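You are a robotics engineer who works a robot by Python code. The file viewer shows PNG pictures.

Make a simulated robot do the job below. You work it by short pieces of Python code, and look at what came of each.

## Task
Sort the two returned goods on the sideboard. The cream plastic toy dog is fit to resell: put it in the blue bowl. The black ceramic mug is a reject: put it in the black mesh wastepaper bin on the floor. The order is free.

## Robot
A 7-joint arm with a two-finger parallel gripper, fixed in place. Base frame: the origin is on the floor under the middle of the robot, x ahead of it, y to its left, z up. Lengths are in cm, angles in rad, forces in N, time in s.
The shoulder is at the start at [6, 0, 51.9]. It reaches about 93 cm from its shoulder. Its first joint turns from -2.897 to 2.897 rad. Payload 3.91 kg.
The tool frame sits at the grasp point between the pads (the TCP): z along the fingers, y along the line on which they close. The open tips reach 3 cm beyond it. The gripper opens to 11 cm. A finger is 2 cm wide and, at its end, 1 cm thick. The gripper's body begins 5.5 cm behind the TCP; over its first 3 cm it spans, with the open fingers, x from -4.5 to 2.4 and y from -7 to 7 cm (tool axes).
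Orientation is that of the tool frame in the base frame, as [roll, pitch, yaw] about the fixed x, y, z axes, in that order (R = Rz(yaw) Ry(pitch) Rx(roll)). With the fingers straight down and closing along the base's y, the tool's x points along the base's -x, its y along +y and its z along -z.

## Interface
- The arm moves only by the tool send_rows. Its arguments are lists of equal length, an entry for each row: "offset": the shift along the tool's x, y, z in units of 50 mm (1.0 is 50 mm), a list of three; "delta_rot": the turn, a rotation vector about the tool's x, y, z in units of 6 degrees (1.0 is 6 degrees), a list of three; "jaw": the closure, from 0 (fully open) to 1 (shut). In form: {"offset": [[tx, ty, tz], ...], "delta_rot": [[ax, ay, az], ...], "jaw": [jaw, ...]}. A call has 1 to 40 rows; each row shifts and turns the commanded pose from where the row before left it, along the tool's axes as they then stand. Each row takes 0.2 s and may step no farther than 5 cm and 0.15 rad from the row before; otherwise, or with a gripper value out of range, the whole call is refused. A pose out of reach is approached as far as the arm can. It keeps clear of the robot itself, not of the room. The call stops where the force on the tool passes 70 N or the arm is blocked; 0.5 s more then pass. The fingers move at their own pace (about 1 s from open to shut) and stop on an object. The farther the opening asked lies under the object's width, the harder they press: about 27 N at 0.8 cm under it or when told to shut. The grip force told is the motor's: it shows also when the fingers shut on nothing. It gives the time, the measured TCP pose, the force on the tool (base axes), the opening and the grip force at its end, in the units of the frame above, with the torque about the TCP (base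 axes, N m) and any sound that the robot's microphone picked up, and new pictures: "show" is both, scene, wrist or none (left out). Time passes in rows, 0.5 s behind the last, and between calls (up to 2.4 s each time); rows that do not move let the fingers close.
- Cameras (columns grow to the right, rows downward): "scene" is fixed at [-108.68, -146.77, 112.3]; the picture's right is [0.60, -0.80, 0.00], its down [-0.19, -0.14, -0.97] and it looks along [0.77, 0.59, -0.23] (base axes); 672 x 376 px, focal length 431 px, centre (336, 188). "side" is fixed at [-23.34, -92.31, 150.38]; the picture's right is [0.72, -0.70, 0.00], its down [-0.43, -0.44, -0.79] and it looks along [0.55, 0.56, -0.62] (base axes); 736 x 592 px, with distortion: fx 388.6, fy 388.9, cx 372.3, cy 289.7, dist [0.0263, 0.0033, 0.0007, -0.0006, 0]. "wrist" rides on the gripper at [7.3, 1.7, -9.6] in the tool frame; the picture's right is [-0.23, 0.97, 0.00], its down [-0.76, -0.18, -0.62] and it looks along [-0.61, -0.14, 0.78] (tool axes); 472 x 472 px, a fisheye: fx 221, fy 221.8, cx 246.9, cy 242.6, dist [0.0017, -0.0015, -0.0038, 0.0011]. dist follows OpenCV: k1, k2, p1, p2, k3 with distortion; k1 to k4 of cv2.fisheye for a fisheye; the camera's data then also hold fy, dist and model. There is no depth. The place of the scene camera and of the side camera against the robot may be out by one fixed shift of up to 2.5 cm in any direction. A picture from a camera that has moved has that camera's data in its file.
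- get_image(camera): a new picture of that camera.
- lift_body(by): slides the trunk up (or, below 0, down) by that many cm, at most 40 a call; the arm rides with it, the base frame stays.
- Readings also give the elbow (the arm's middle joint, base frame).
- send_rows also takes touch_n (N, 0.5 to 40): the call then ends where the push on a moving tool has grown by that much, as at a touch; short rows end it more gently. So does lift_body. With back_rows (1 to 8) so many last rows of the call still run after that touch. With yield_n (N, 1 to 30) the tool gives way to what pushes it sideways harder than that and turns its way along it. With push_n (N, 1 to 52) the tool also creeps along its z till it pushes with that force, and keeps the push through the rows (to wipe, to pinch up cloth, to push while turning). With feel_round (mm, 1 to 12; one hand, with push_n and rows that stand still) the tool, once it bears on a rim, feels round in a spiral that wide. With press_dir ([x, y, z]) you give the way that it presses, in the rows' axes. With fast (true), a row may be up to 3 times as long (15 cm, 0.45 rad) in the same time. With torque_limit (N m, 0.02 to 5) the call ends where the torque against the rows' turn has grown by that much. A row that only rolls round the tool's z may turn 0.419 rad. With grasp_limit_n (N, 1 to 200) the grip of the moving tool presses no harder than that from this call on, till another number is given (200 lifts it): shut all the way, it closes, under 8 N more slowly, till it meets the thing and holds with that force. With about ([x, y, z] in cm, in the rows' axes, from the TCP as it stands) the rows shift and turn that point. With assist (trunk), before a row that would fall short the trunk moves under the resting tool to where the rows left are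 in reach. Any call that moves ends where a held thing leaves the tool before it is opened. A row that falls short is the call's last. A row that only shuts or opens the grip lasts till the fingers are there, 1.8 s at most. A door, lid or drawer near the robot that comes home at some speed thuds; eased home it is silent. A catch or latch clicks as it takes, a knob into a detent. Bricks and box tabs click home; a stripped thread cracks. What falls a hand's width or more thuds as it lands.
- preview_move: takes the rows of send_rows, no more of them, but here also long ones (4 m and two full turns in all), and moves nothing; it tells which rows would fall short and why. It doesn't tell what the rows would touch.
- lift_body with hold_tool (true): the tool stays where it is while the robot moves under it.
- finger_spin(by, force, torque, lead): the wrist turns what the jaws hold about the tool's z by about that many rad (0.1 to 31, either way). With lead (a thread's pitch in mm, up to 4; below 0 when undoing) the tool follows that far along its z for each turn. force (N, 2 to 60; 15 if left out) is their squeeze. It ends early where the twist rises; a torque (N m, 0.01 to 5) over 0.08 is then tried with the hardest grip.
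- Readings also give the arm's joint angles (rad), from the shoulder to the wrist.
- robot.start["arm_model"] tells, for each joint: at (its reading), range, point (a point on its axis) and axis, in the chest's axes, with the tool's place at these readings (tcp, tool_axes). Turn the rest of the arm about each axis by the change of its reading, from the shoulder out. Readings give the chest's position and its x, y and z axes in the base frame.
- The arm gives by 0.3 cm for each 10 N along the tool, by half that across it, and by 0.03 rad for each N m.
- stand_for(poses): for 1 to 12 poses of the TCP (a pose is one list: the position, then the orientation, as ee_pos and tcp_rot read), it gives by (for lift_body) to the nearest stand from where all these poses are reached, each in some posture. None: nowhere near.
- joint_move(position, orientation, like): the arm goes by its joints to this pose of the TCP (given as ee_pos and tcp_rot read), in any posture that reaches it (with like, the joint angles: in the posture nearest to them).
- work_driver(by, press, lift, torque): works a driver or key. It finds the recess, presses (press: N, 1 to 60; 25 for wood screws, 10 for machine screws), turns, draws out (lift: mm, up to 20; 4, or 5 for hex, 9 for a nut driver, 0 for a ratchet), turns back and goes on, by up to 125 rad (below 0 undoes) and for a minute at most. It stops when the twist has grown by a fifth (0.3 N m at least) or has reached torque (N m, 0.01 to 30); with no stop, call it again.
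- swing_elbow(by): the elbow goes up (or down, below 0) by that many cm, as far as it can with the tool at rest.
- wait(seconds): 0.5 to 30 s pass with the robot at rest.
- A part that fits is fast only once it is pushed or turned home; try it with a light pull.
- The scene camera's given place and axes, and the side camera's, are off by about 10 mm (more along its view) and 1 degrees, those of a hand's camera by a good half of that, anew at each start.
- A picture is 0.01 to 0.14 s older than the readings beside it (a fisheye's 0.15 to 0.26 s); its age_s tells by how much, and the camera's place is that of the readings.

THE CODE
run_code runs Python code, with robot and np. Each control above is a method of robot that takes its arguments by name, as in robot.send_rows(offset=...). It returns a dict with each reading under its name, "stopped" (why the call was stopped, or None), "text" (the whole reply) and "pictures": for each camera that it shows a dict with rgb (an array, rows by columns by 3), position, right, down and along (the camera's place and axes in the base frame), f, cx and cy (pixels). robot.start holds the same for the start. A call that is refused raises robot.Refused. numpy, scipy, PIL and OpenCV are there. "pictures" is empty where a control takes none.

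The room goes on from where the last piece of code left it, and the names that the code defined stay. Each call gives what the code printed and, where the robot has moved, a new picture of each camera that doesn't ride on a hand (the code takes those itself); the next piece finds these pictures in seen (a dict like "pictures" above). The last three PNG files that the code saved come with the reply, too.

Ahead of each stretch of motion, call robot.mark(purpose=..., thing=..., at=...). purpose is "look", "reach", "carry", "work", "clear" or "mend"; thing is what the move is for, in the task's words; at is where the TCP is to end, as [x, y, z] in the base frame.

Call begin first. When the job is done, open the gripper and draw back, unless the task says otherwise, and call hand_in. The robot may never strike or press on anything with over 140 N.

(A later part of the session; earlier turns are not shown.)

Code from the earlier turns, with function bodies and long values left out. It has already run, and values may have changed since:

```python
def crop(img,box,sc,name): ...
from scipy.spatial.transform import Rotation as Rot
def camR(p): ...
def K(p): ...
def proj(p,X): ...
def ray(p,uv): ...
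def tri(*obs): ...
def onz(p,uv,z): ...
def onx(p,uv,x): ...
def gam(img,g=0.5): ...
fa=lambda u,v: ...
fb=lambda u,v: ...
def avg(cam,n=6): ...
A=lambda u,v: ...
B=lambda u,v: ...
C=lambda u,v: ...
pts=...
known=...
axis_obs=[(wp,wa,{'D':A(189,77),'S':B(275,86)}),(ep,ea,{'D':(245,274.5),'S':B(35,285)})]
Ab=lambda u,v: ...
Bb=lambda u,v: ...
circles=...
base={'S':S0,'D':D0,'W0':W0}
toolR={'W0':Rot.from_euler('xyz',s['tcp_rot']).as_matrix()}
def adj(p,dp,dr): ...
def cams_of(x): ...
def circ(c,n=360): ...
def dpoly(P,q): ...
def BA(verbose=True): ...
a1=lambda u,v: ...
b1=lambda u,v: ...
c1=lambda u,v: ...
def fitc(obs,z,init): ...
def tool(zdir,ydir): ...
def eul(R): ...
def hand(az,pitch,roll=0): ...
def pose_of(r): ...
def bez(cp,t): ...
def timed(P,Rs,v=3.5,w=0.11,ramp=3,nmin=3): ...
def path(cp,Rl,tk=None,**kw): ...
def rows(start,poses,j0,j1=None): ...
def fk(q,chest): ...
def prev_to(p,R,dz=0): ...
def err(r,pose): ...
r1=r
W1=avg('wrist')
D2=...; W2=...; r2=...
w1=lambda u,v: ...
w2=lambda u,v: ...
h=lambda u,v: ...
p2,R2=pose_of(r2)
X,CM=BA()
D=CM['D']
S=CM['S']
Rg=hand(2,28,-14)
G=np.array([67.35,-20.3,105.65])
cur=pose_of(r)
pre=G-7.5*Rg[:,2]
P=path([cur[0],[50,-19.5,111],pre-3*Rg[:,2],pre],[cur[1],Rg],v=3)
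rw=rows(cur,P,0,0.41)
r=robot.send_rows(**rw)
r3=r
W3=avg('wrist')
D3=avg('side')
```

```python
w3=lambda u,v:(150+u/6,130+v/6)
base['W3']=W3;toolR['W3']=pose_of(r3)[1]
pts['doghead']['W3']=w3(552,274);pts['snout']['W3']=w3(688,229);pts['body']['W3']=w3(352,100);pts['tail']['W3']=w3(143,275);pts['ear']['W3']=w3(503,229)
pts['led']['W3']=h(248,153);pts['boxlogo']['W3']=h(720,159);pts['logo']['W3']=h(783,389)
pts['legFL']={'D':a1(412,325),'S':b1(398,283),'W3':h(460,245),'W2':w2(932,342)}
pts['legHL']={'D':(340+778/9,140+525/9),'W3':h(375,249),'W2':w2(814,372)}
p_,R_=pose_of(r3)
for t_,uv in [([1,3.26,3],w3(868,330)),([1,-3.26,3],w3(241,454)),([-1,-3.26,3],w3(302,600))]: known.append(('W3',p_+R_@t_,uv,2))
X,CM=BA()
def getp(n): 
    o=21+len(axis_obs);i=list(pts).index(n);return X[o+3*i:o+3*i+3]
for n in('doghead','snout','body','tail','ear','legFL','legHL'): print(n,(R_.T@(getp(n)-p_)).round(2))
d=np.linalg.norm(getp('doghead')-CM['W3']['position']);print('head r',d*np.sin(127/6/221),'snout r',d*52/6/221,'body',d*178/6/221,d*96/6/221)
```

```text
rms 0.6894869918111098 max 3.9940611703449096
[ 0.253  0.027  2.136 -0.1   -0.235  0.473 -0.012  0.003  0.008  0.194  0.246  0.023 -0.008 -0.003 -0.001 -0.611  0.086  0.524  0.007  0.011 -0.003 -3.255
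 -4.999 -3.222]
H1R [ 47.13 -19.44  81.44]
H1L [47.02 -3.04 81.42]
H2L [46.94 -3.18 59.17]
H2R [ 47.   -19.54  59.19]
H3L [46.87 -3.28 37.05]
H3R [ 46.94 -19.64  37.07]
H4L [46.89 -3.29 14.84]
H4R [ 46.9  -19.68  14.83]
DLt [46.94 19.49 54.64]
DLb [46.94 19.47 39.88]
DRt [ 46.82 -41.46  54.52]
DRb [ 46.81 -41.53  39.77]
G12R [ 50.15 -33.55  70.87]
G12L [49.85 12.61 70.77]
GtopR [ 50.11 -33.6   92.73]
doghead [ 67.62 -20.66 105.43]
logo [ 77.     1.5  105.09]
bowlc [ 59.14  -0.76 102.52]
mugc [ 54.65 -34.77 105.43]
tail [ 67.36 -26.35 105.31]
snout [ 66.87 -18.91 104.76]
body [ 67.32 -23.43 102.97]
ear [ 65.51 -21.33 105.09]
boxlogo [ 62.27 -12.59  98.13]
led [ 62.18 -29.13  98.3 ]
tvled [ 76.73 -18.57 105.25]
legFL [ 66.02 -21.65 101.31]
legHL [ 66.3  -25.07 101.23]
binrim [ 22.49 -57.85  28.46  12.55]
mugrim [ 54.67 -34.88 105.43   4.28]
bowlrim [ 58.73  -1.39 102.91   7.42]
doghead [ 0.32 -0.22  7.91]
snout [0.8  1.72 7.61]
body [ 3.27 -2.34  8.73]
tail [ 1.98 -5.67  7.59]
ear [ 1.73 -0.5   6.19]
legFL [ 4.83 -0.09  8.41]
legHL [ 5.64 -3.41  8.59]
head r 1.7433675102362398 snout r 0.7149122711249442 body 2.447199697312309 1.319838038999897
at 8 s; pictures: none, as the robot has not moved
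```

```python
cur=pose_of(r)
tg=cur[0]+cur[1]@[0.35,0.3,6.3]
print(tg,np.linalg.norm(tg-20.5*cur[1][:,2]-[6,0,63.55]))
P=path([cur[0],tg],[cur[1],cur[1]],v=1.6,ramp=2)
rw=rows(cur,P,0.41)
pv=robot.preview_move(**rw)['text'];print(pv)
robot.mark(purpose='reach',thing='cream plastic toy dog',at=tg.round(1).tolist())
r=robot.send_rows(**rw);print(r['text'],err(r,P[-1]))
r4=r;W4=avg('wrist');D4=avg('side');S4=avg('scene')
crop(gam(W4['rgb'],0.8),(120,100,380,330),4,'a.png')
crop(gam(D4['rgb'],0.7),(350,140,480,240),9,'b.png')
crop(gam(S4['rgb'],0.7),(300,60,400,130),11,'c.png')
```

```text
[ 66.11318341 -20.207094   106.05341971] 70.08571249625224
every row is in reach
t: 9.5
ee_pos: [66.17, -20.18, 105.97]
tcp_rot: [-2.719, 1.031, -2.628]
force: [0.0, 0.3, 0.2]
wrist_torque: [0.01, 0.01, -0.03]
finger_gap: 6.52
grip_force: 0.1
joint angles: [0.3, 0.387, -0.316, 0.731, 0.695, 1.096, -0.81]
elbow: [22.24, -6.11, 96.81]
joints allow a turn about the tool's z of: [3.84, -2.269]
trunk travel left (down, up): [-19.0, 0.0]
chest position: [0.11, 0.03, 63.53]
chest axes: [[1.0, 0.0, -0.002], [0.0, 1.0, 0.0], [0.002, 0.0, 1.0]] (array([ 0.06,  0.03, -0.08]), array([ 0.,  0., -0.]))
at 9 s; pictures: scene, side, a.png, b.png, c.png
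```

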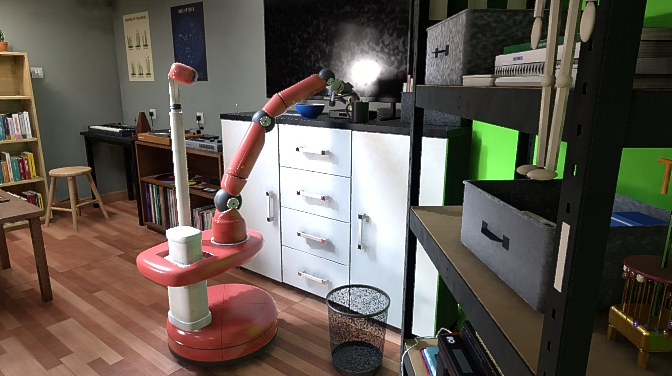

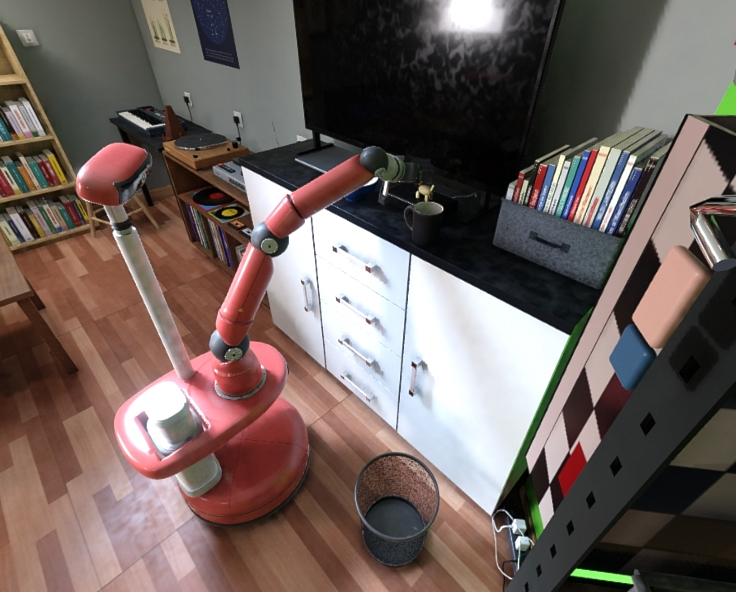

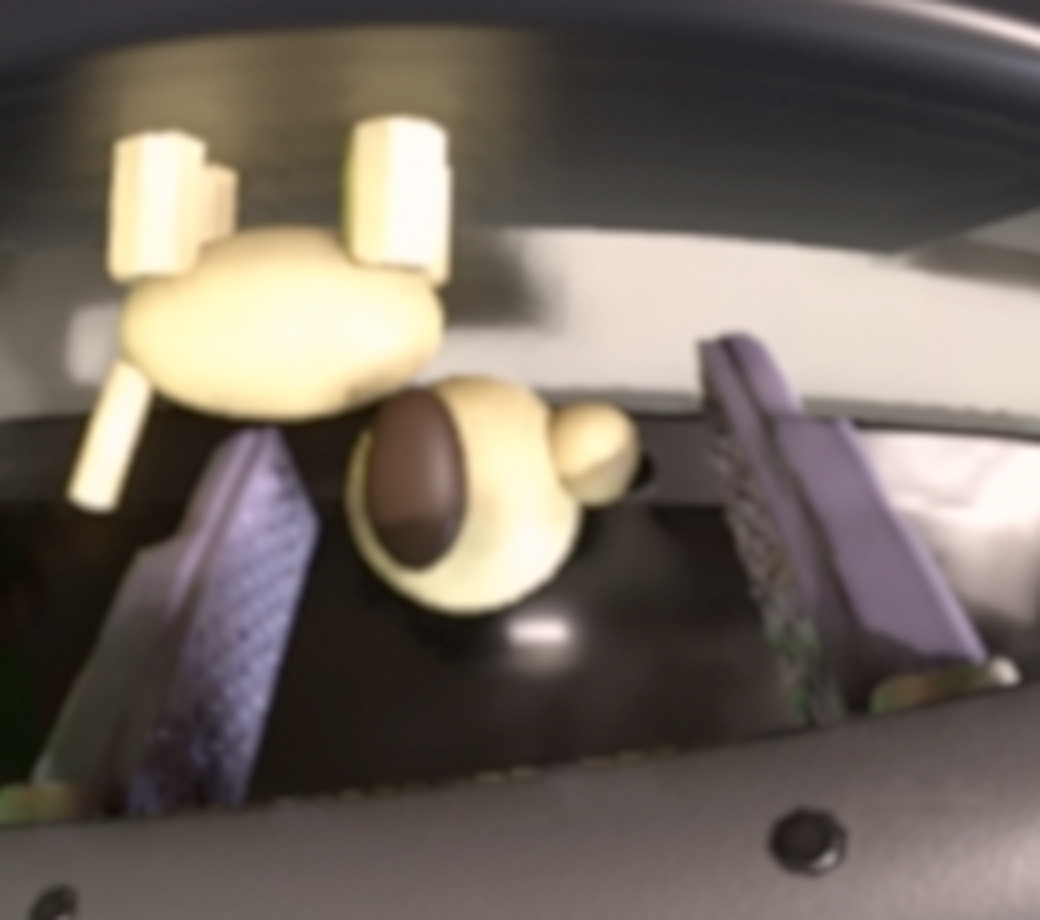

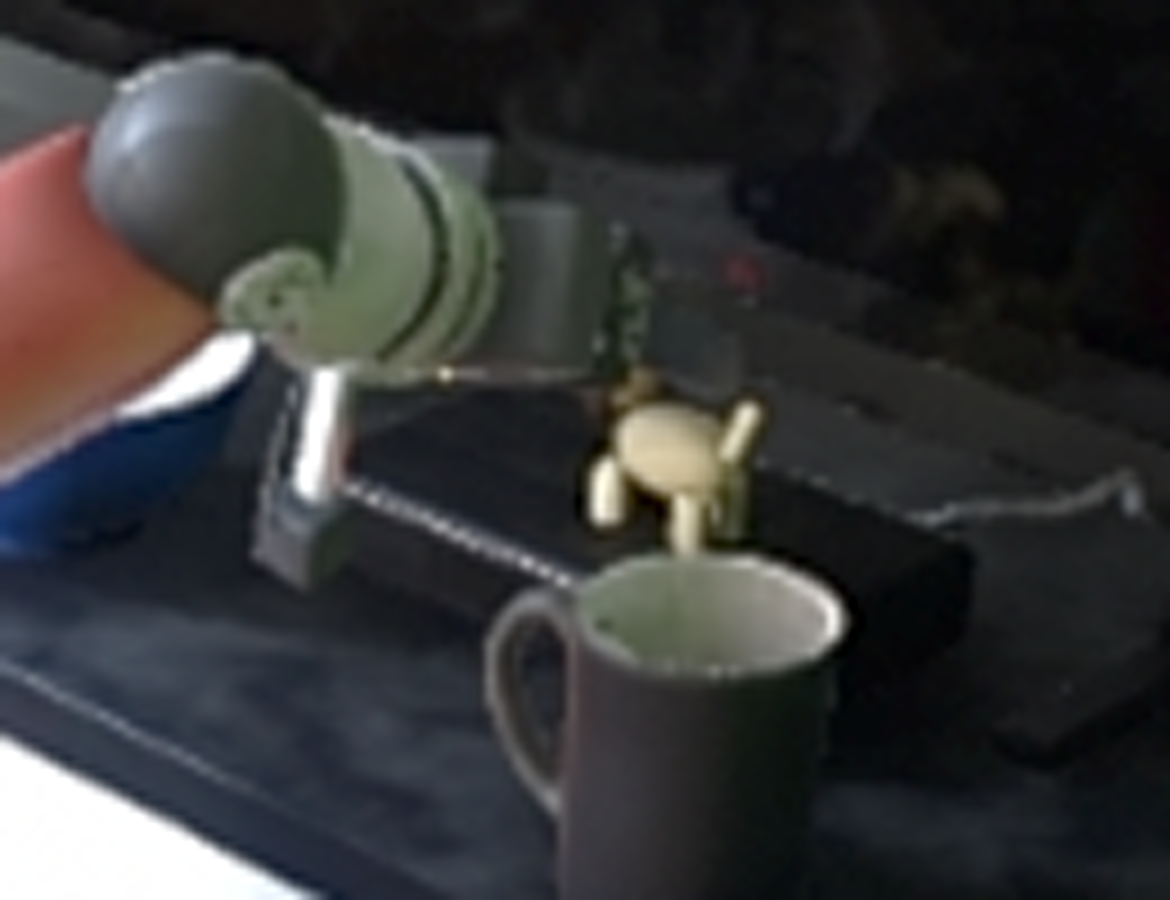

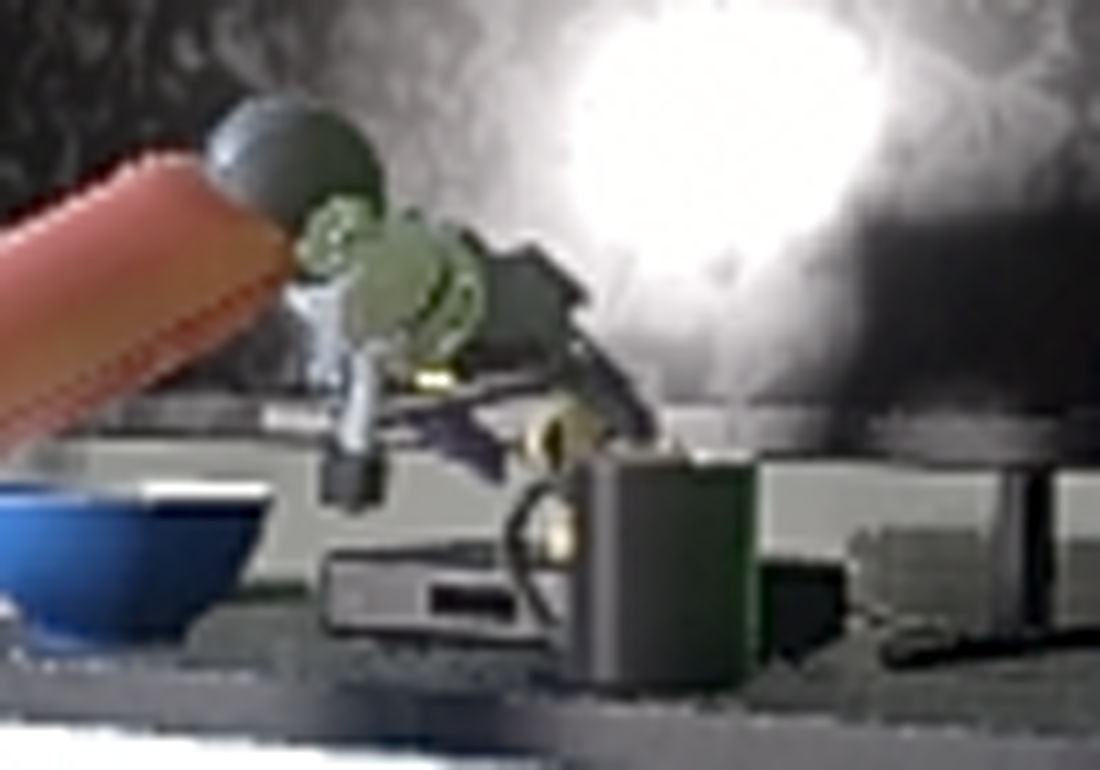

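```python
def wcam(W,rr):
    R=pose_of(rr)[1]; return adj(W,R@X[15:18],R@X[18:21])
w4=lambda u,v:(120+u/4,100+v/4)
c4=wcam(W4,r4);p_,R_=pose_of(r4)
hd=tri((c4,w4(465,495)),(CM['W3'],w3(552,274)),(CM['D'],a1(435,153)));sn=tri((c4,w4(594,454)),(CM['W3'],w3(688,229)),(CM['D'],a1(362,170)))
ht=R_.T@(hd[0]-p_);st=R_.T@(sn[0]-p_);print(hd,ht,sn,st)
if abs(ht[0])<0.6 and abs(st[0])<0.7 and ht[2]<2.3:
    r=robot.send_rows(offset=[[0,0,0]],delta_rot=[[0,0,0]],jaw=[1],grasp_limit_n=12);print(r['text'])
    r5=r;W5=avg('wrist',3)
    crop(gam(W5['rgb'],0.8),(120,100,380,330),4,'a.png')
```

```text
(array([ 67.79, -20.62, 105.41]), [0.02, 0.12, 0.14]) [-0.1337155  -0.53702945  1.68086868] (array([ 66.78, -18.88, 104.77]), [0.07, 0.07, 0.06]) [0.42803966 1.42390642 1.13638575]
t: 10.8
ee_pos: [66.14, -20.2, 105.94]
tcp_rot: [-2.721, 1.031, -2.628]
force: [1.0, -0.6, 1.4]
mean force: [-0.06, -0.08, -0.01]
wrist_torque: [-0.01, 0.01, -0.03]
finger_gap: 4.73
grip_force: 10.1
joint angles: [0.302, 0.389, -0.316, 0.728, 0.695, 1.101, -0.81]
elbow: [22.47, -6.31, 96.81]
joints allow a turn about the tool's z of: [3.84, -2.269]
trunk travel left (down, up): [-19.0, 0.0]
chest position: [0.11, 0.04, 63.54]
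chest axes: [[1.0, 0.0, -0.002], [0.0, 1.0, -0.0001], [0.002, 0.0001, 1.0]]
at 11 s; pictures: scene, side, a.png
```

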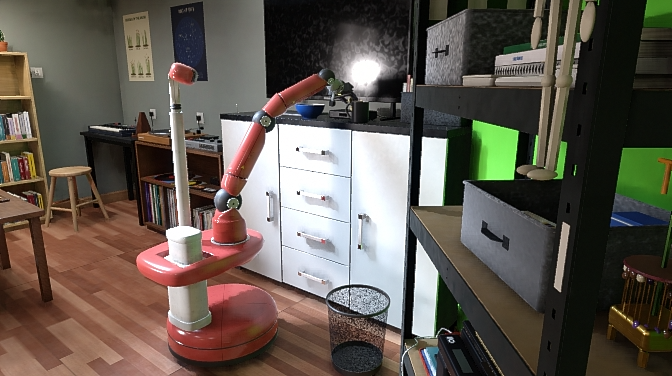

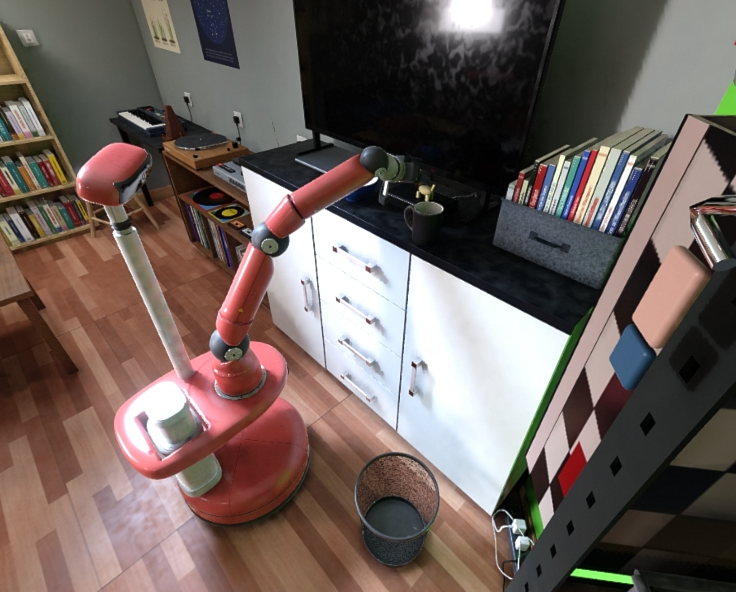

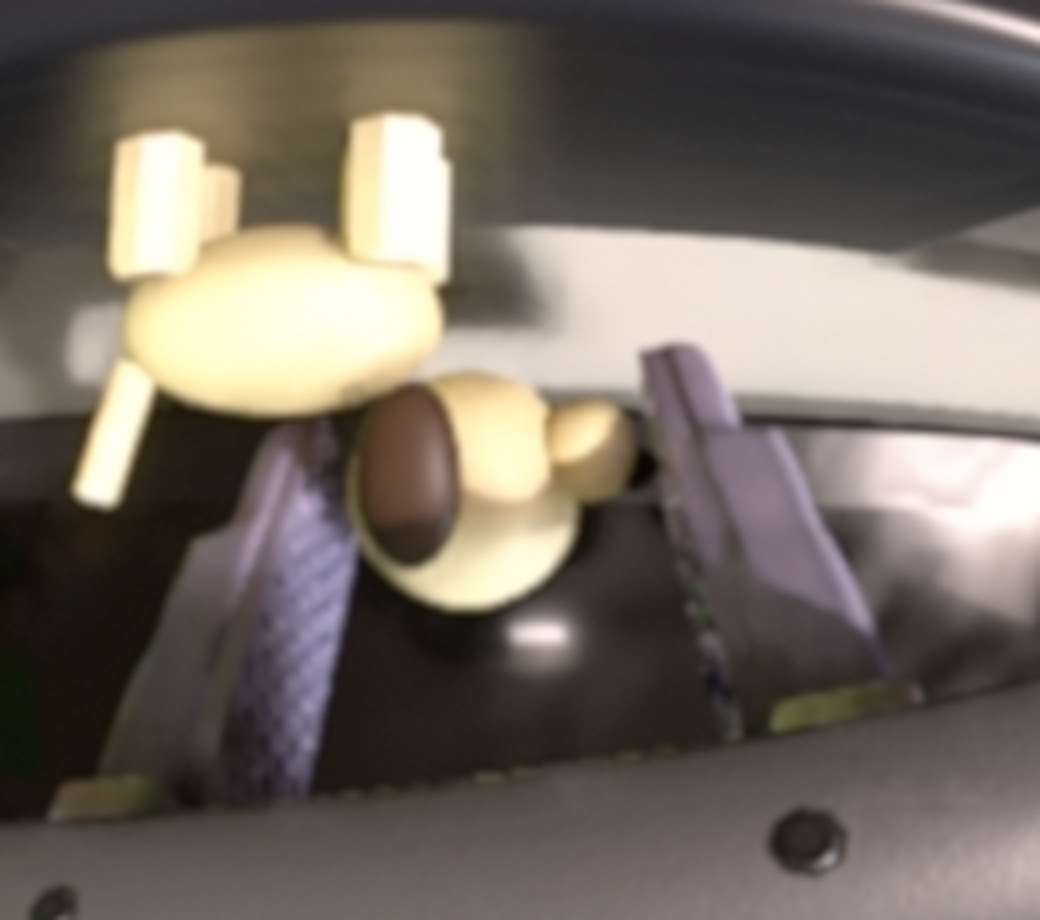

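```python
cur=pose_of(r);grasp_dog=cur
Rb=hand(2,31,-15)
P=path([cur[0],[63.5,-20.2,110.2],[58,-11,112],[57.5,0.8,109.6]],[cur[1],Rb],v=2.6)
for p,R in P: print(p.round(1),np.linalg.norm(p-20.5*R[:,2]-[6,0,63.55]).round(1))
rw=rows(cur,P,1)
pv=robot.preview_move(**rw)['text'];print(pv)
if pv.startswith('every'):
    robot.mark(purpose='carry',thing='cream plastic toy dog',at=[57.5,0.8,103.5])
    r=robot.send_rows(**rw);print(r['text'],err(r,P[-1]))
    r6=r;W6=avg('wrist');D6=avg('side');S6=avg('scene')
    crop(gam(W6['rgb'],0.8),(0,0,472,472),2,'a.png')
    crop(gam(D6['rgb'],0.7),(290,120,420,220),9,'b.png')
    crop(gam(S6['rgb'],0.7),(260,60,360,130),11,'c.png')
```

```text
[ 65.8 -20.2 106.5] 70.2
[ 65.  -19.8 107.4] 70.5
[ 63.9 -18.8 108.5] 70.5
[ 62.5 -16.9 109.5] 70.2
[ 61.4 -14.8 110.1] 69.7
[ 60.3 -12.6 110.5] 69.1
[ 59.5 -10.2 110.7] 68.4
[ 58.8  -7.8 110.7] 67.8
[ 58.2  -5.4 110.5] 67.2
[ 57.8  -2.9 110.2] 66.7
[ 57.6  -1.  109.9] 66.3
[ 57.5   0.2 109.7] 66.1
[ 57.5   0.8 109.6] 66.0
every row is in reach
t: 14.6
ee_pos: [57.41, 0.9, 109.63]
tcp_rot: [-2.738, 0.974, -2.629]
force: [-0.1, -0.6, -0.7]
wrist_torque: [0.01, -0.02, 0.01]
finger_gap: 4.71
grip_force: 9.9
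joint angles: [-0.194, 0.033, -0.199, 1.051, 0.045, 1.03, -0.298]
elbow: [10.87, 0.44, 100.69]
joints allow a turn about the tool's z of: [3.316, -2.618]
trunk travel left (down, up): [-19.0, 0.0]
chest position: [-0.08, 0.03, 63.46]
chest axes: [[1.0, 0.0, -0.0012], [0.0, 1.0, -0.001], [0.0012, 0.001, 1.0]] (array([-0.09,  0.1 ,  0.03]), array([0.0008, 0.0021, 0.0006]))
at 15 s; pictures: scene, side, a.png, b.png, c.png
```

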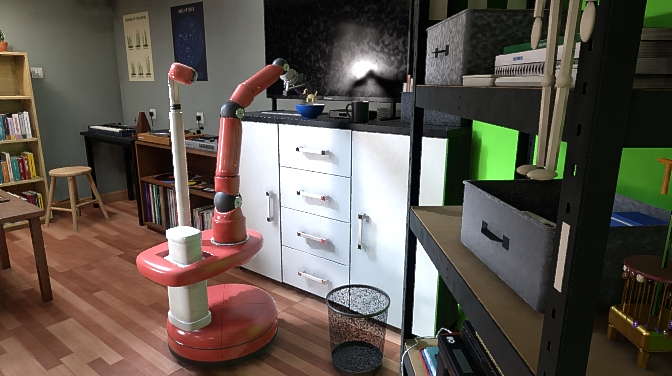

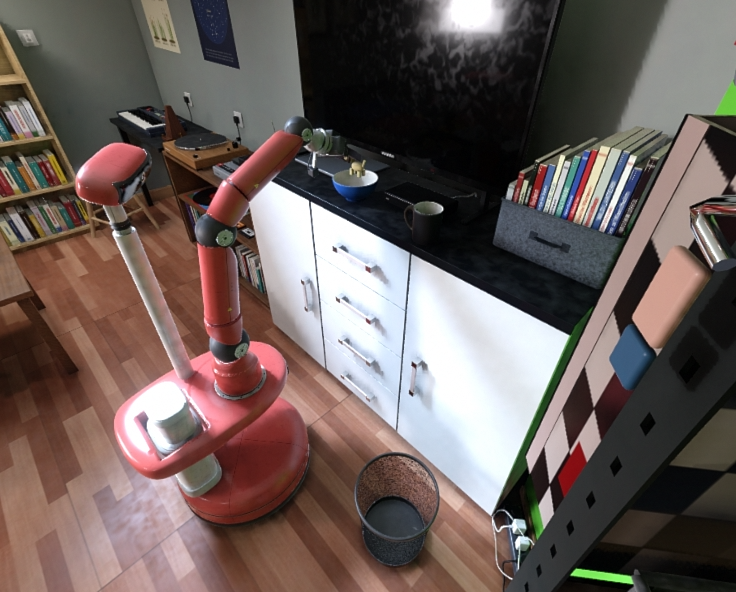

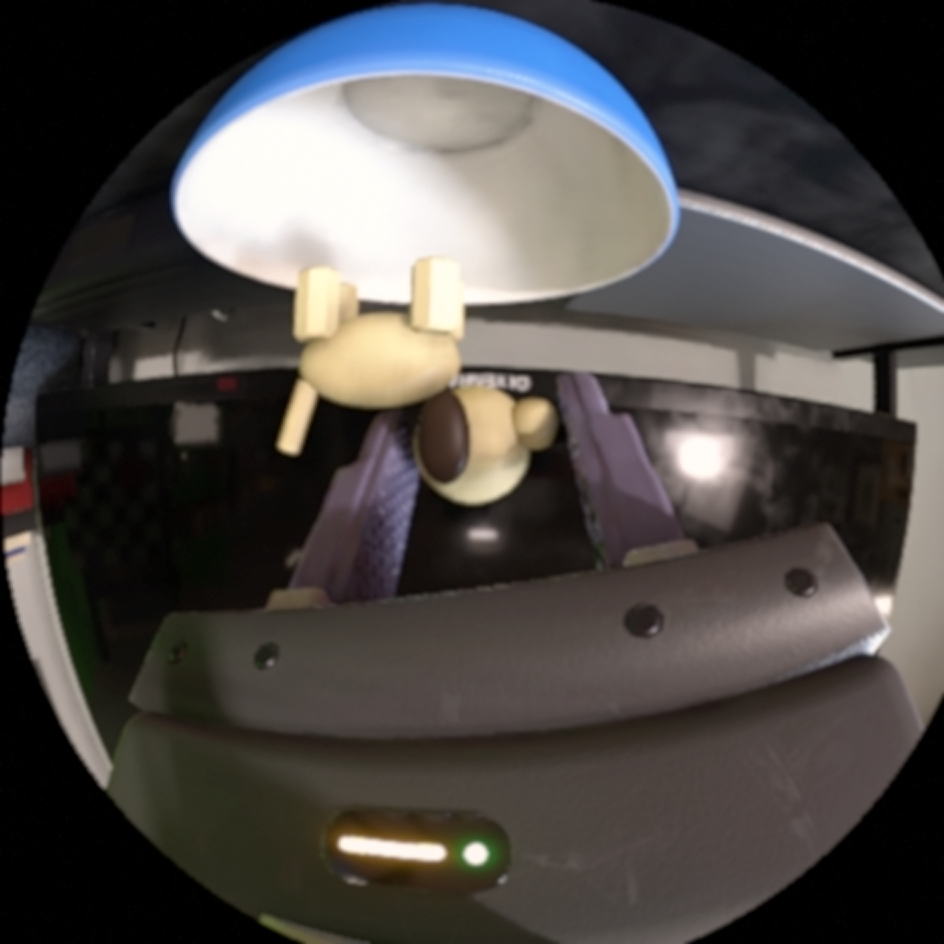

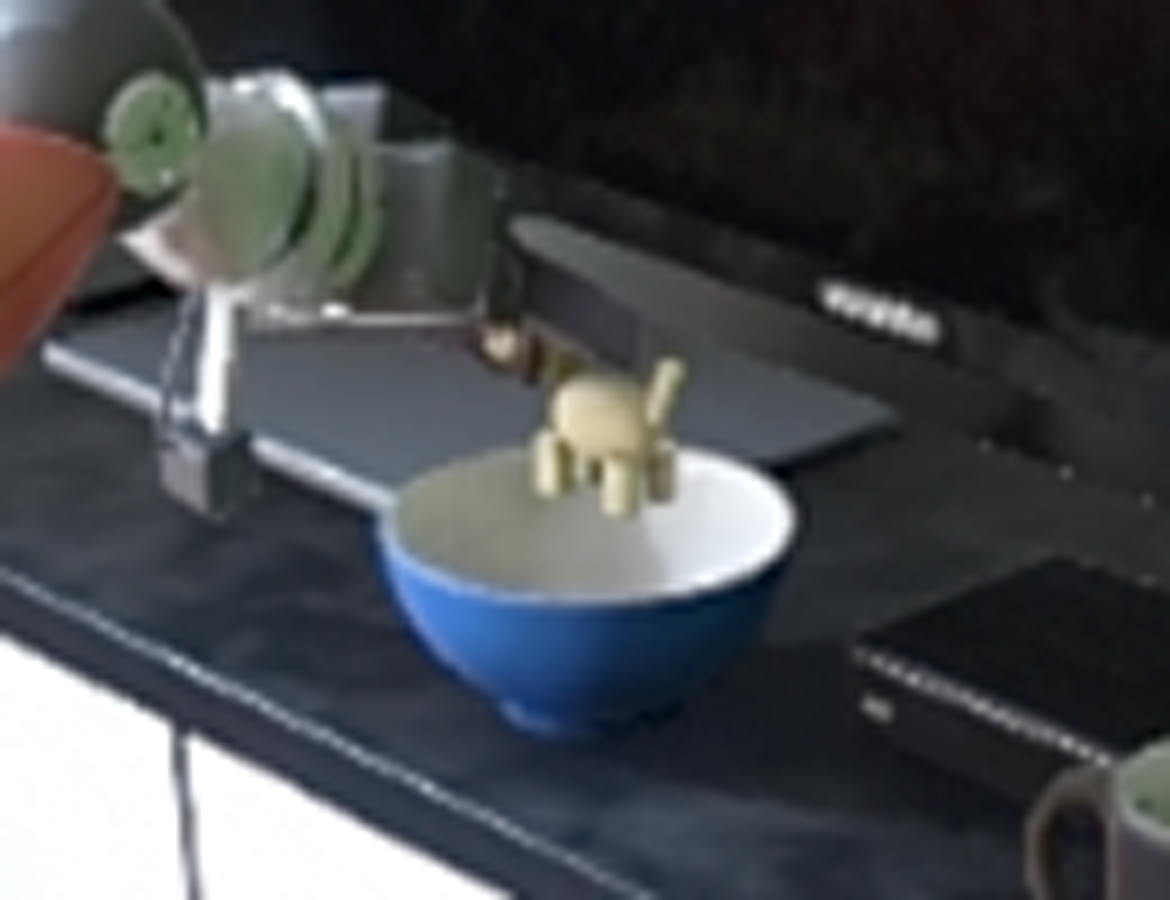

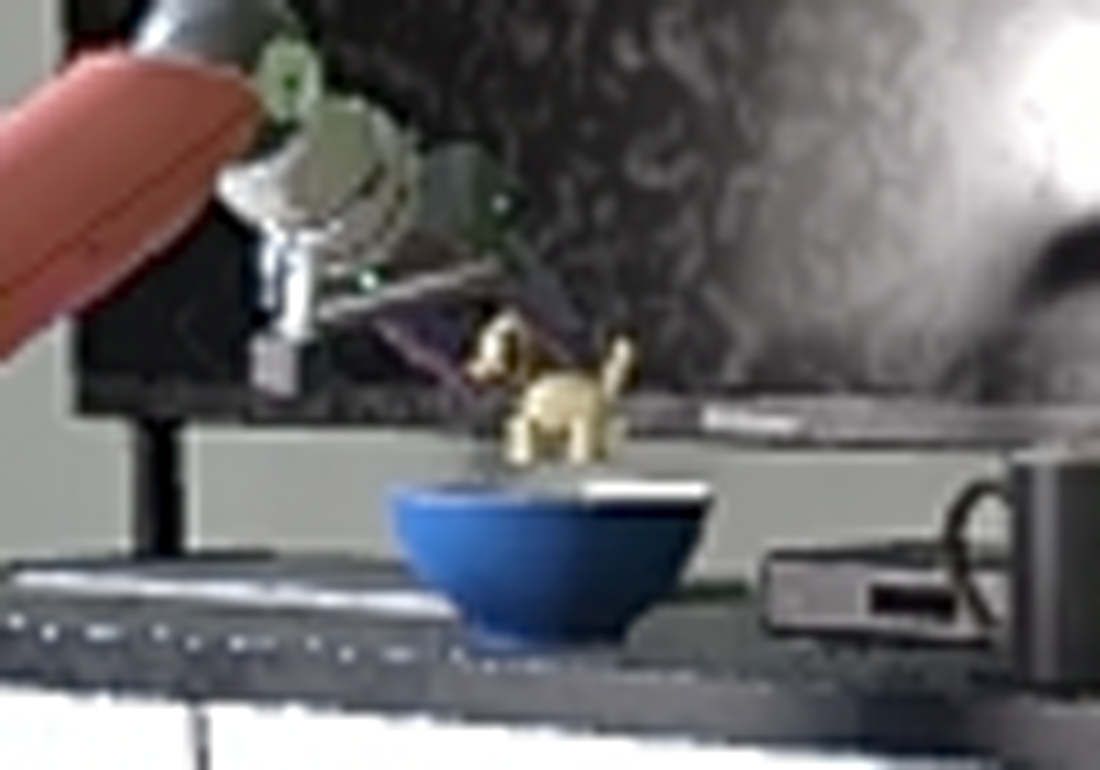

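```python
c6=wcam(W6,r6);D=CM['D'];S=CM['S']
d6=lambda u,v:(290+u/9,120+v/9); s6=lambda u,v:(260+u/11,60+v/11)
rimW=[h(*q) for q in [(172,205),(200,150),(270,98),(350,75),(430,69),(520,83),(600,120),(660,175),(676,218),(645,267),(570,295),(500,303),(380,303),(260,281),(200,252)]]
rimD=[d6(*q) for q in [(380,525),(430,470),(510,448),(720,458),(797,515),(750,572),(600,605),(470,588)]]
br=fitc([(c6,rimW),(D,rimD)],None,[59,-1,7.5,102.7]);print('rim',br)
print('rim from scene',onx(S,s6(550,492),br[0][0]))
for z in(96.5,97,97.5,98): print(z,fitc([(c6,[h(*q) for q in[(343,98),(360,124),(400,144),(450,152),(500,144),(528,125),(534,105)]])],z,[59,-1,3]))
p_,R_=pose_of(r6);pg,Rg_=grasp_dog
feet=np.array([[66.02,-21.65,100.1],[66.3,-25.07,100.1],[68.4,-21.6,100.1],[68.6,-25.0,100.1]])
feetT=(feet-pg)@Rg_
print('feet',(feetT@R_.T+p_).round(2))
print('foot FL',tri((c6,h(436,262)),(D,d6(549,488)),(S,s6(518,463))),'HL',tri((c6,h(319,271)),(D,d6(620,510)),(S,s6(582,463))))
for t_ in([1,4.0,3],[2.4,0,-5.5],[2.4,-3,-5.5],[2.4,4,-5.5],[1,4.5,0]): print(t_,(p_+R_@t_).round(2))
print('top z',onx(S,s6(545,652),br[0][0]-2.6))
```

```text
rim (array([ 58.88,  -1.41,   7.29, 102.72]), np.float64(1.42))
rim from scene [ 58.88  -1.11 102.45]
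96.5 (array([59.31, -1.36,  3.42]), np.float64(1.05))
97 (array([58.77, -1.28,  3.28]), np.float64(1.05))
97.5 (array([58.22, -1.21,  3.13]), np.float64(1.05))
98 (array([57.67, -1.14,  2.99]), np.float64(1.05))
feet [[ 57.    -0.67 103.83]
 [ 57.32  -4.09 103.89]
 [ 59.37  -0.59 103.7 ]
 [ 59.62  -3.99 103.76]]
foot FL (array([ 57.36,  -0.68, 103.97]), [0.1, 0.13, 0.21]) HL (array([ 57.76,  -4.06, 104.03]), [0.05, 0.13, 0.13])
[1, 4.0, 3] [ 58.82   4.56 106.37]
[2.4, 0, -5.5] [ 51.53   0.07 110.49]
[2.4, -3, -5.5] [ 52.03  -2.81 111.15]
[2.4, 4, -5.5] [ 50.86   3.91 109.6 ]
[1, 4.5, 0] [ 56.16   4.95 107.81]
top z [56.28 -3.   95.44]
at 15 s; pictures: none, as the robot has not moved
```

```python
cur=pose_of(r)
tg=np.array([57.6,0.8,102.7])
fr=np.cumsum([0.4,0.5,0.5,0.5,0.5,0.5,0.5,0.5,0.5,0.5,0.45,0.35,0.3,0.2,0.2,0.18,0.18,0.17]);fr/=fr[-1]
P=[(cur[0]+(tg-cur[0])*f,cur[1]) for f in fr]
robot.mark(purpose='carry',thing='cream plastic toy dog',at=tg.tolist())
r=robot.send_rows(**rows(cur,P,1),touch_n=2.0);print(r['text'],err(r,P[-1]))
r7=r;W7=avg('wrist');D7=avg('side');S7=avg('scene')
crop(gam(W7['rgb'],0.8),(0,0,472,472),2,'a.png')
crop(gam(D7['rgb'],0.7),(290,120,420,220),9,'b.png')
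crop(gam(S7['rgb'],0.7),(260,60,360,130),11,'c.png')
```

```text
t: 18.2
ee_pos: [57.56, 0.69, 103.45]
tcp_rot: [-2.735, 0.972, -2.627]
force: [0.4, 1.7, 0.1]
wrist_torque: [0.03, 0.0, 0.0]
finger_gap: 4.66
grip_force: 10.2
joint angles: [-0.199, -0.058, -0.185, 1.353, 0.019, 0.817, -0.295]
elbow: [7.92, -0.53, 101.05]
joints allow a turn about the tool's z of: [3.316, -2.618]
trunk travel left (down, up): [-19.0, 0.0]
chest position: [-0.09, 0.04, 63.46]
chest axes: [[1.0, 0.0, -0.0011], [0.0, 1.0, -0.0011], [0.0011, 0.0011, 1.0]]
stopped in row 16: the force on the tool changed by as much as was asked; the commanded pose now lies on the row's line, as far along as the tool got (array([-0.04, -0.11,  0.75]), array([-0.0025,  0.0009, -0.0005]))
at 18 s; pictures: scene, side, a.png, b.png, c.png
```

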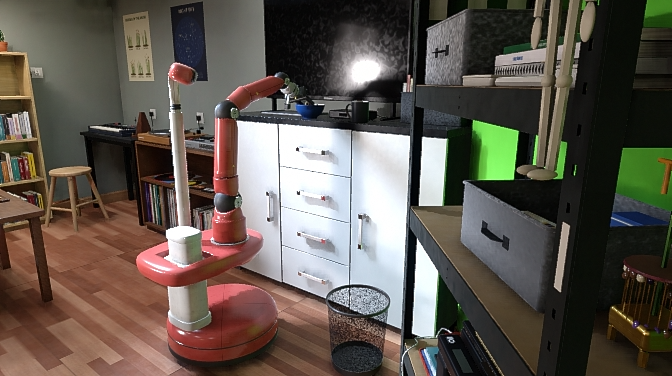

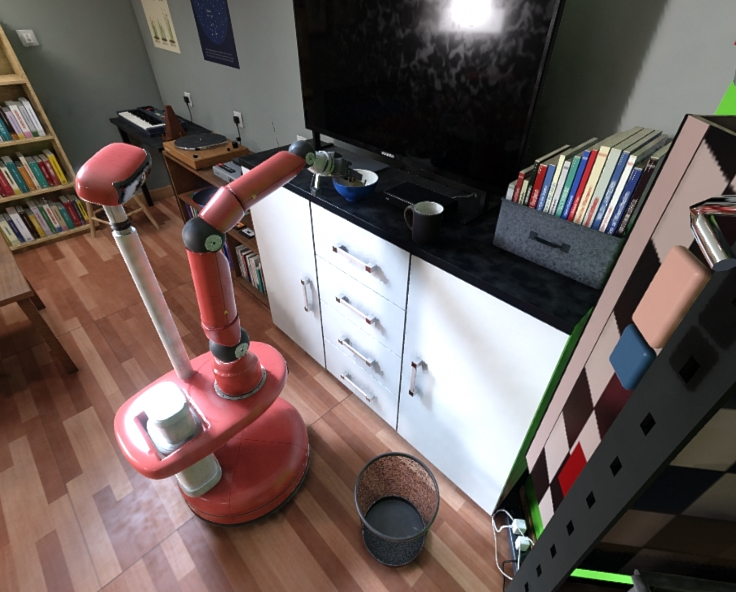

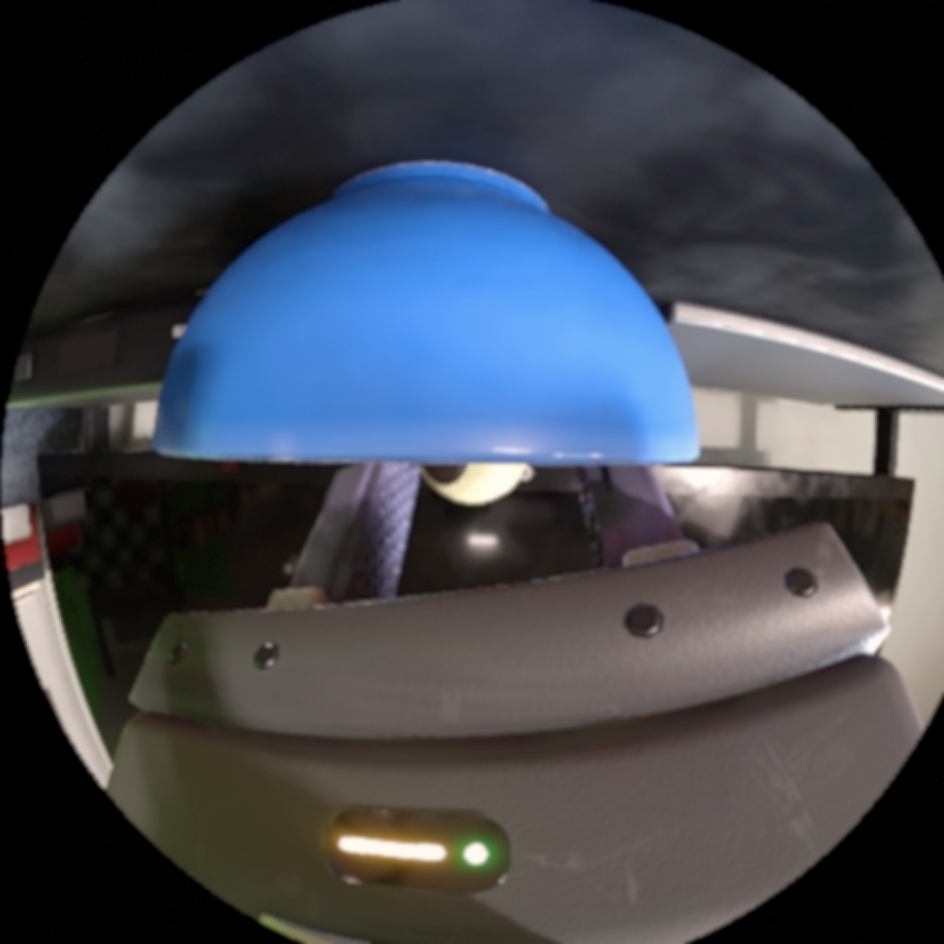

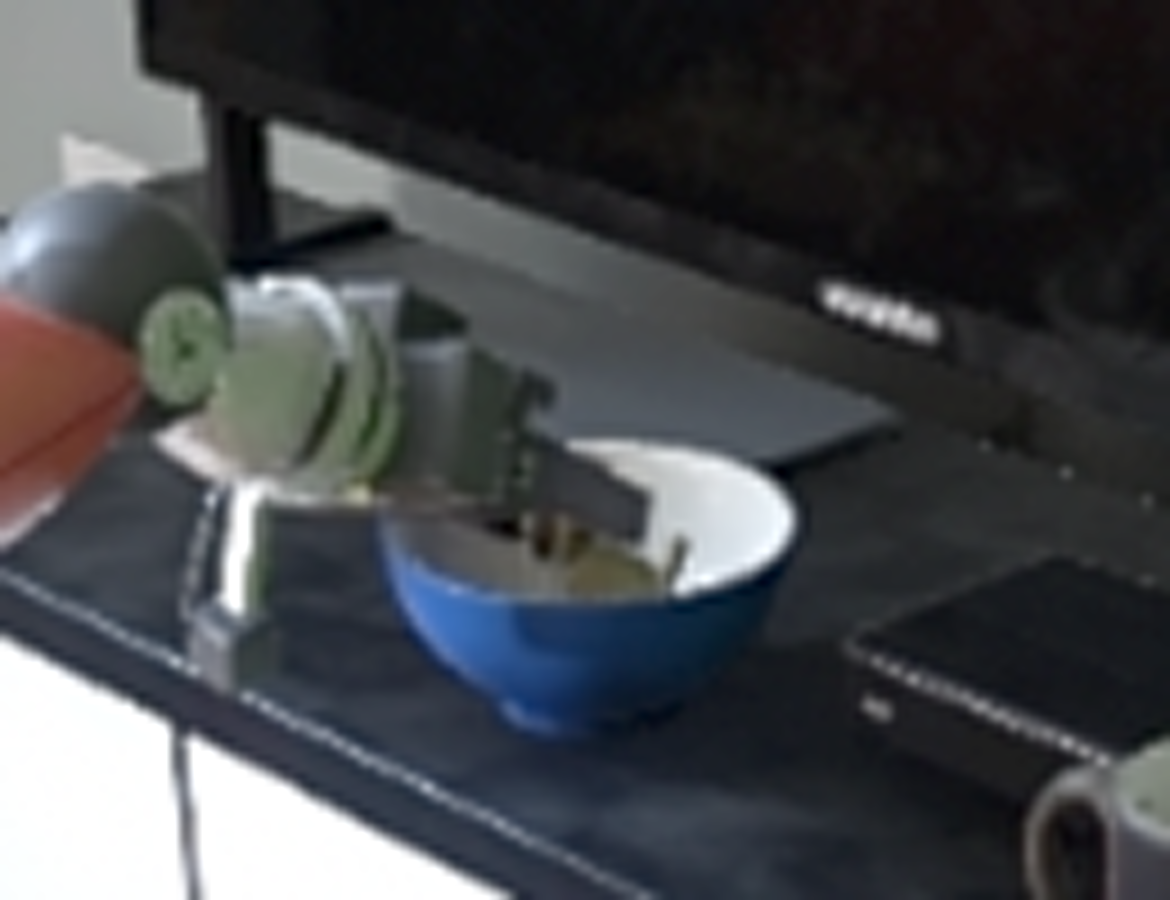

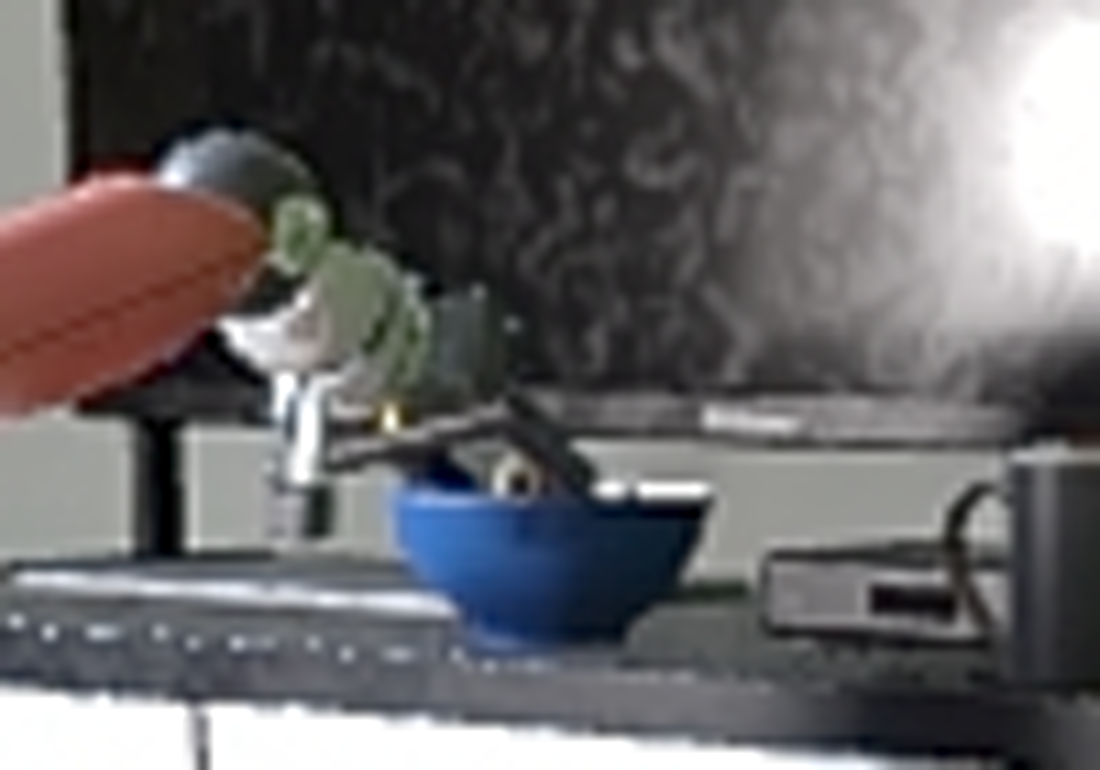

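```python
cur=pose_of(r);p0,R0=cur
pa=p0+R0@[0,-0.22,0]
P=[(p0+R0@[0,-0.04,0],R0),(p0+R0@[0,-0.13,0],R0),(pa,R0),(pa,R0)]
end=np.array([51.8,-0.5,110.2])
P+=path([pa,pa+R0@[-2,0,-3.5],pa+R0@[-2.8,0,-6],end],[R0,R0,hand(-2,32,-13)],tk=[0,0.6,1],v=2.2,ramp=2)
rw=rows(cur,P,0.48)
pv=robot.preview_move(**rw)['text'];print(pv)
robot.mark(purpose='clear',thing='cream plastic toy dog',at=end.tolist())
r=robot.send_rows(**rw);print(r['text'],err(r,P[-1]))
r8=r;W8=avg('wrist');D8=avg('side');S8=avg('scene')
crop(gam(W8['rgb'],0.8),(0,0,472,472),2,'a.png')
crop(gam(D8['rgb'],0.7),(290,120,470,260),6,'b.png')
```

```text
every row is in reach
t: 21.4
ee_pos: [51.62, -0.46, 110.08]
tcp_rot: [-2.791, 0.977, -2.762]
force: [-0.2, -0.4, -0.5]
wrist_torque: [0.04, 0.0, 0.02]
finger_gap: 5.68
grip_force: 0.1
joint angles: [-0.183, -0.113, -0.15, 1.183, -0.079, 1.056, -0.166]
elbow: [5.65, -0.88, 101.05]
joints allow a turn about the tool's z of: [3.142, -2.793]
trunk travel left (down, up): [-19.0, 0.0]
chest position: [-0.11, 0.03, 63.46]
chest axes: [[1.0, 0.0, -0.0007], [0.0, 1.0, -0.001], [0.0007, 0.001, 1.0]] (array([-0.18,  0.04, -0.12]), array([-0.001 , -0.0052, -0.0005]))
at 21 s; pictures: scene, side, a.png, b.png
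```

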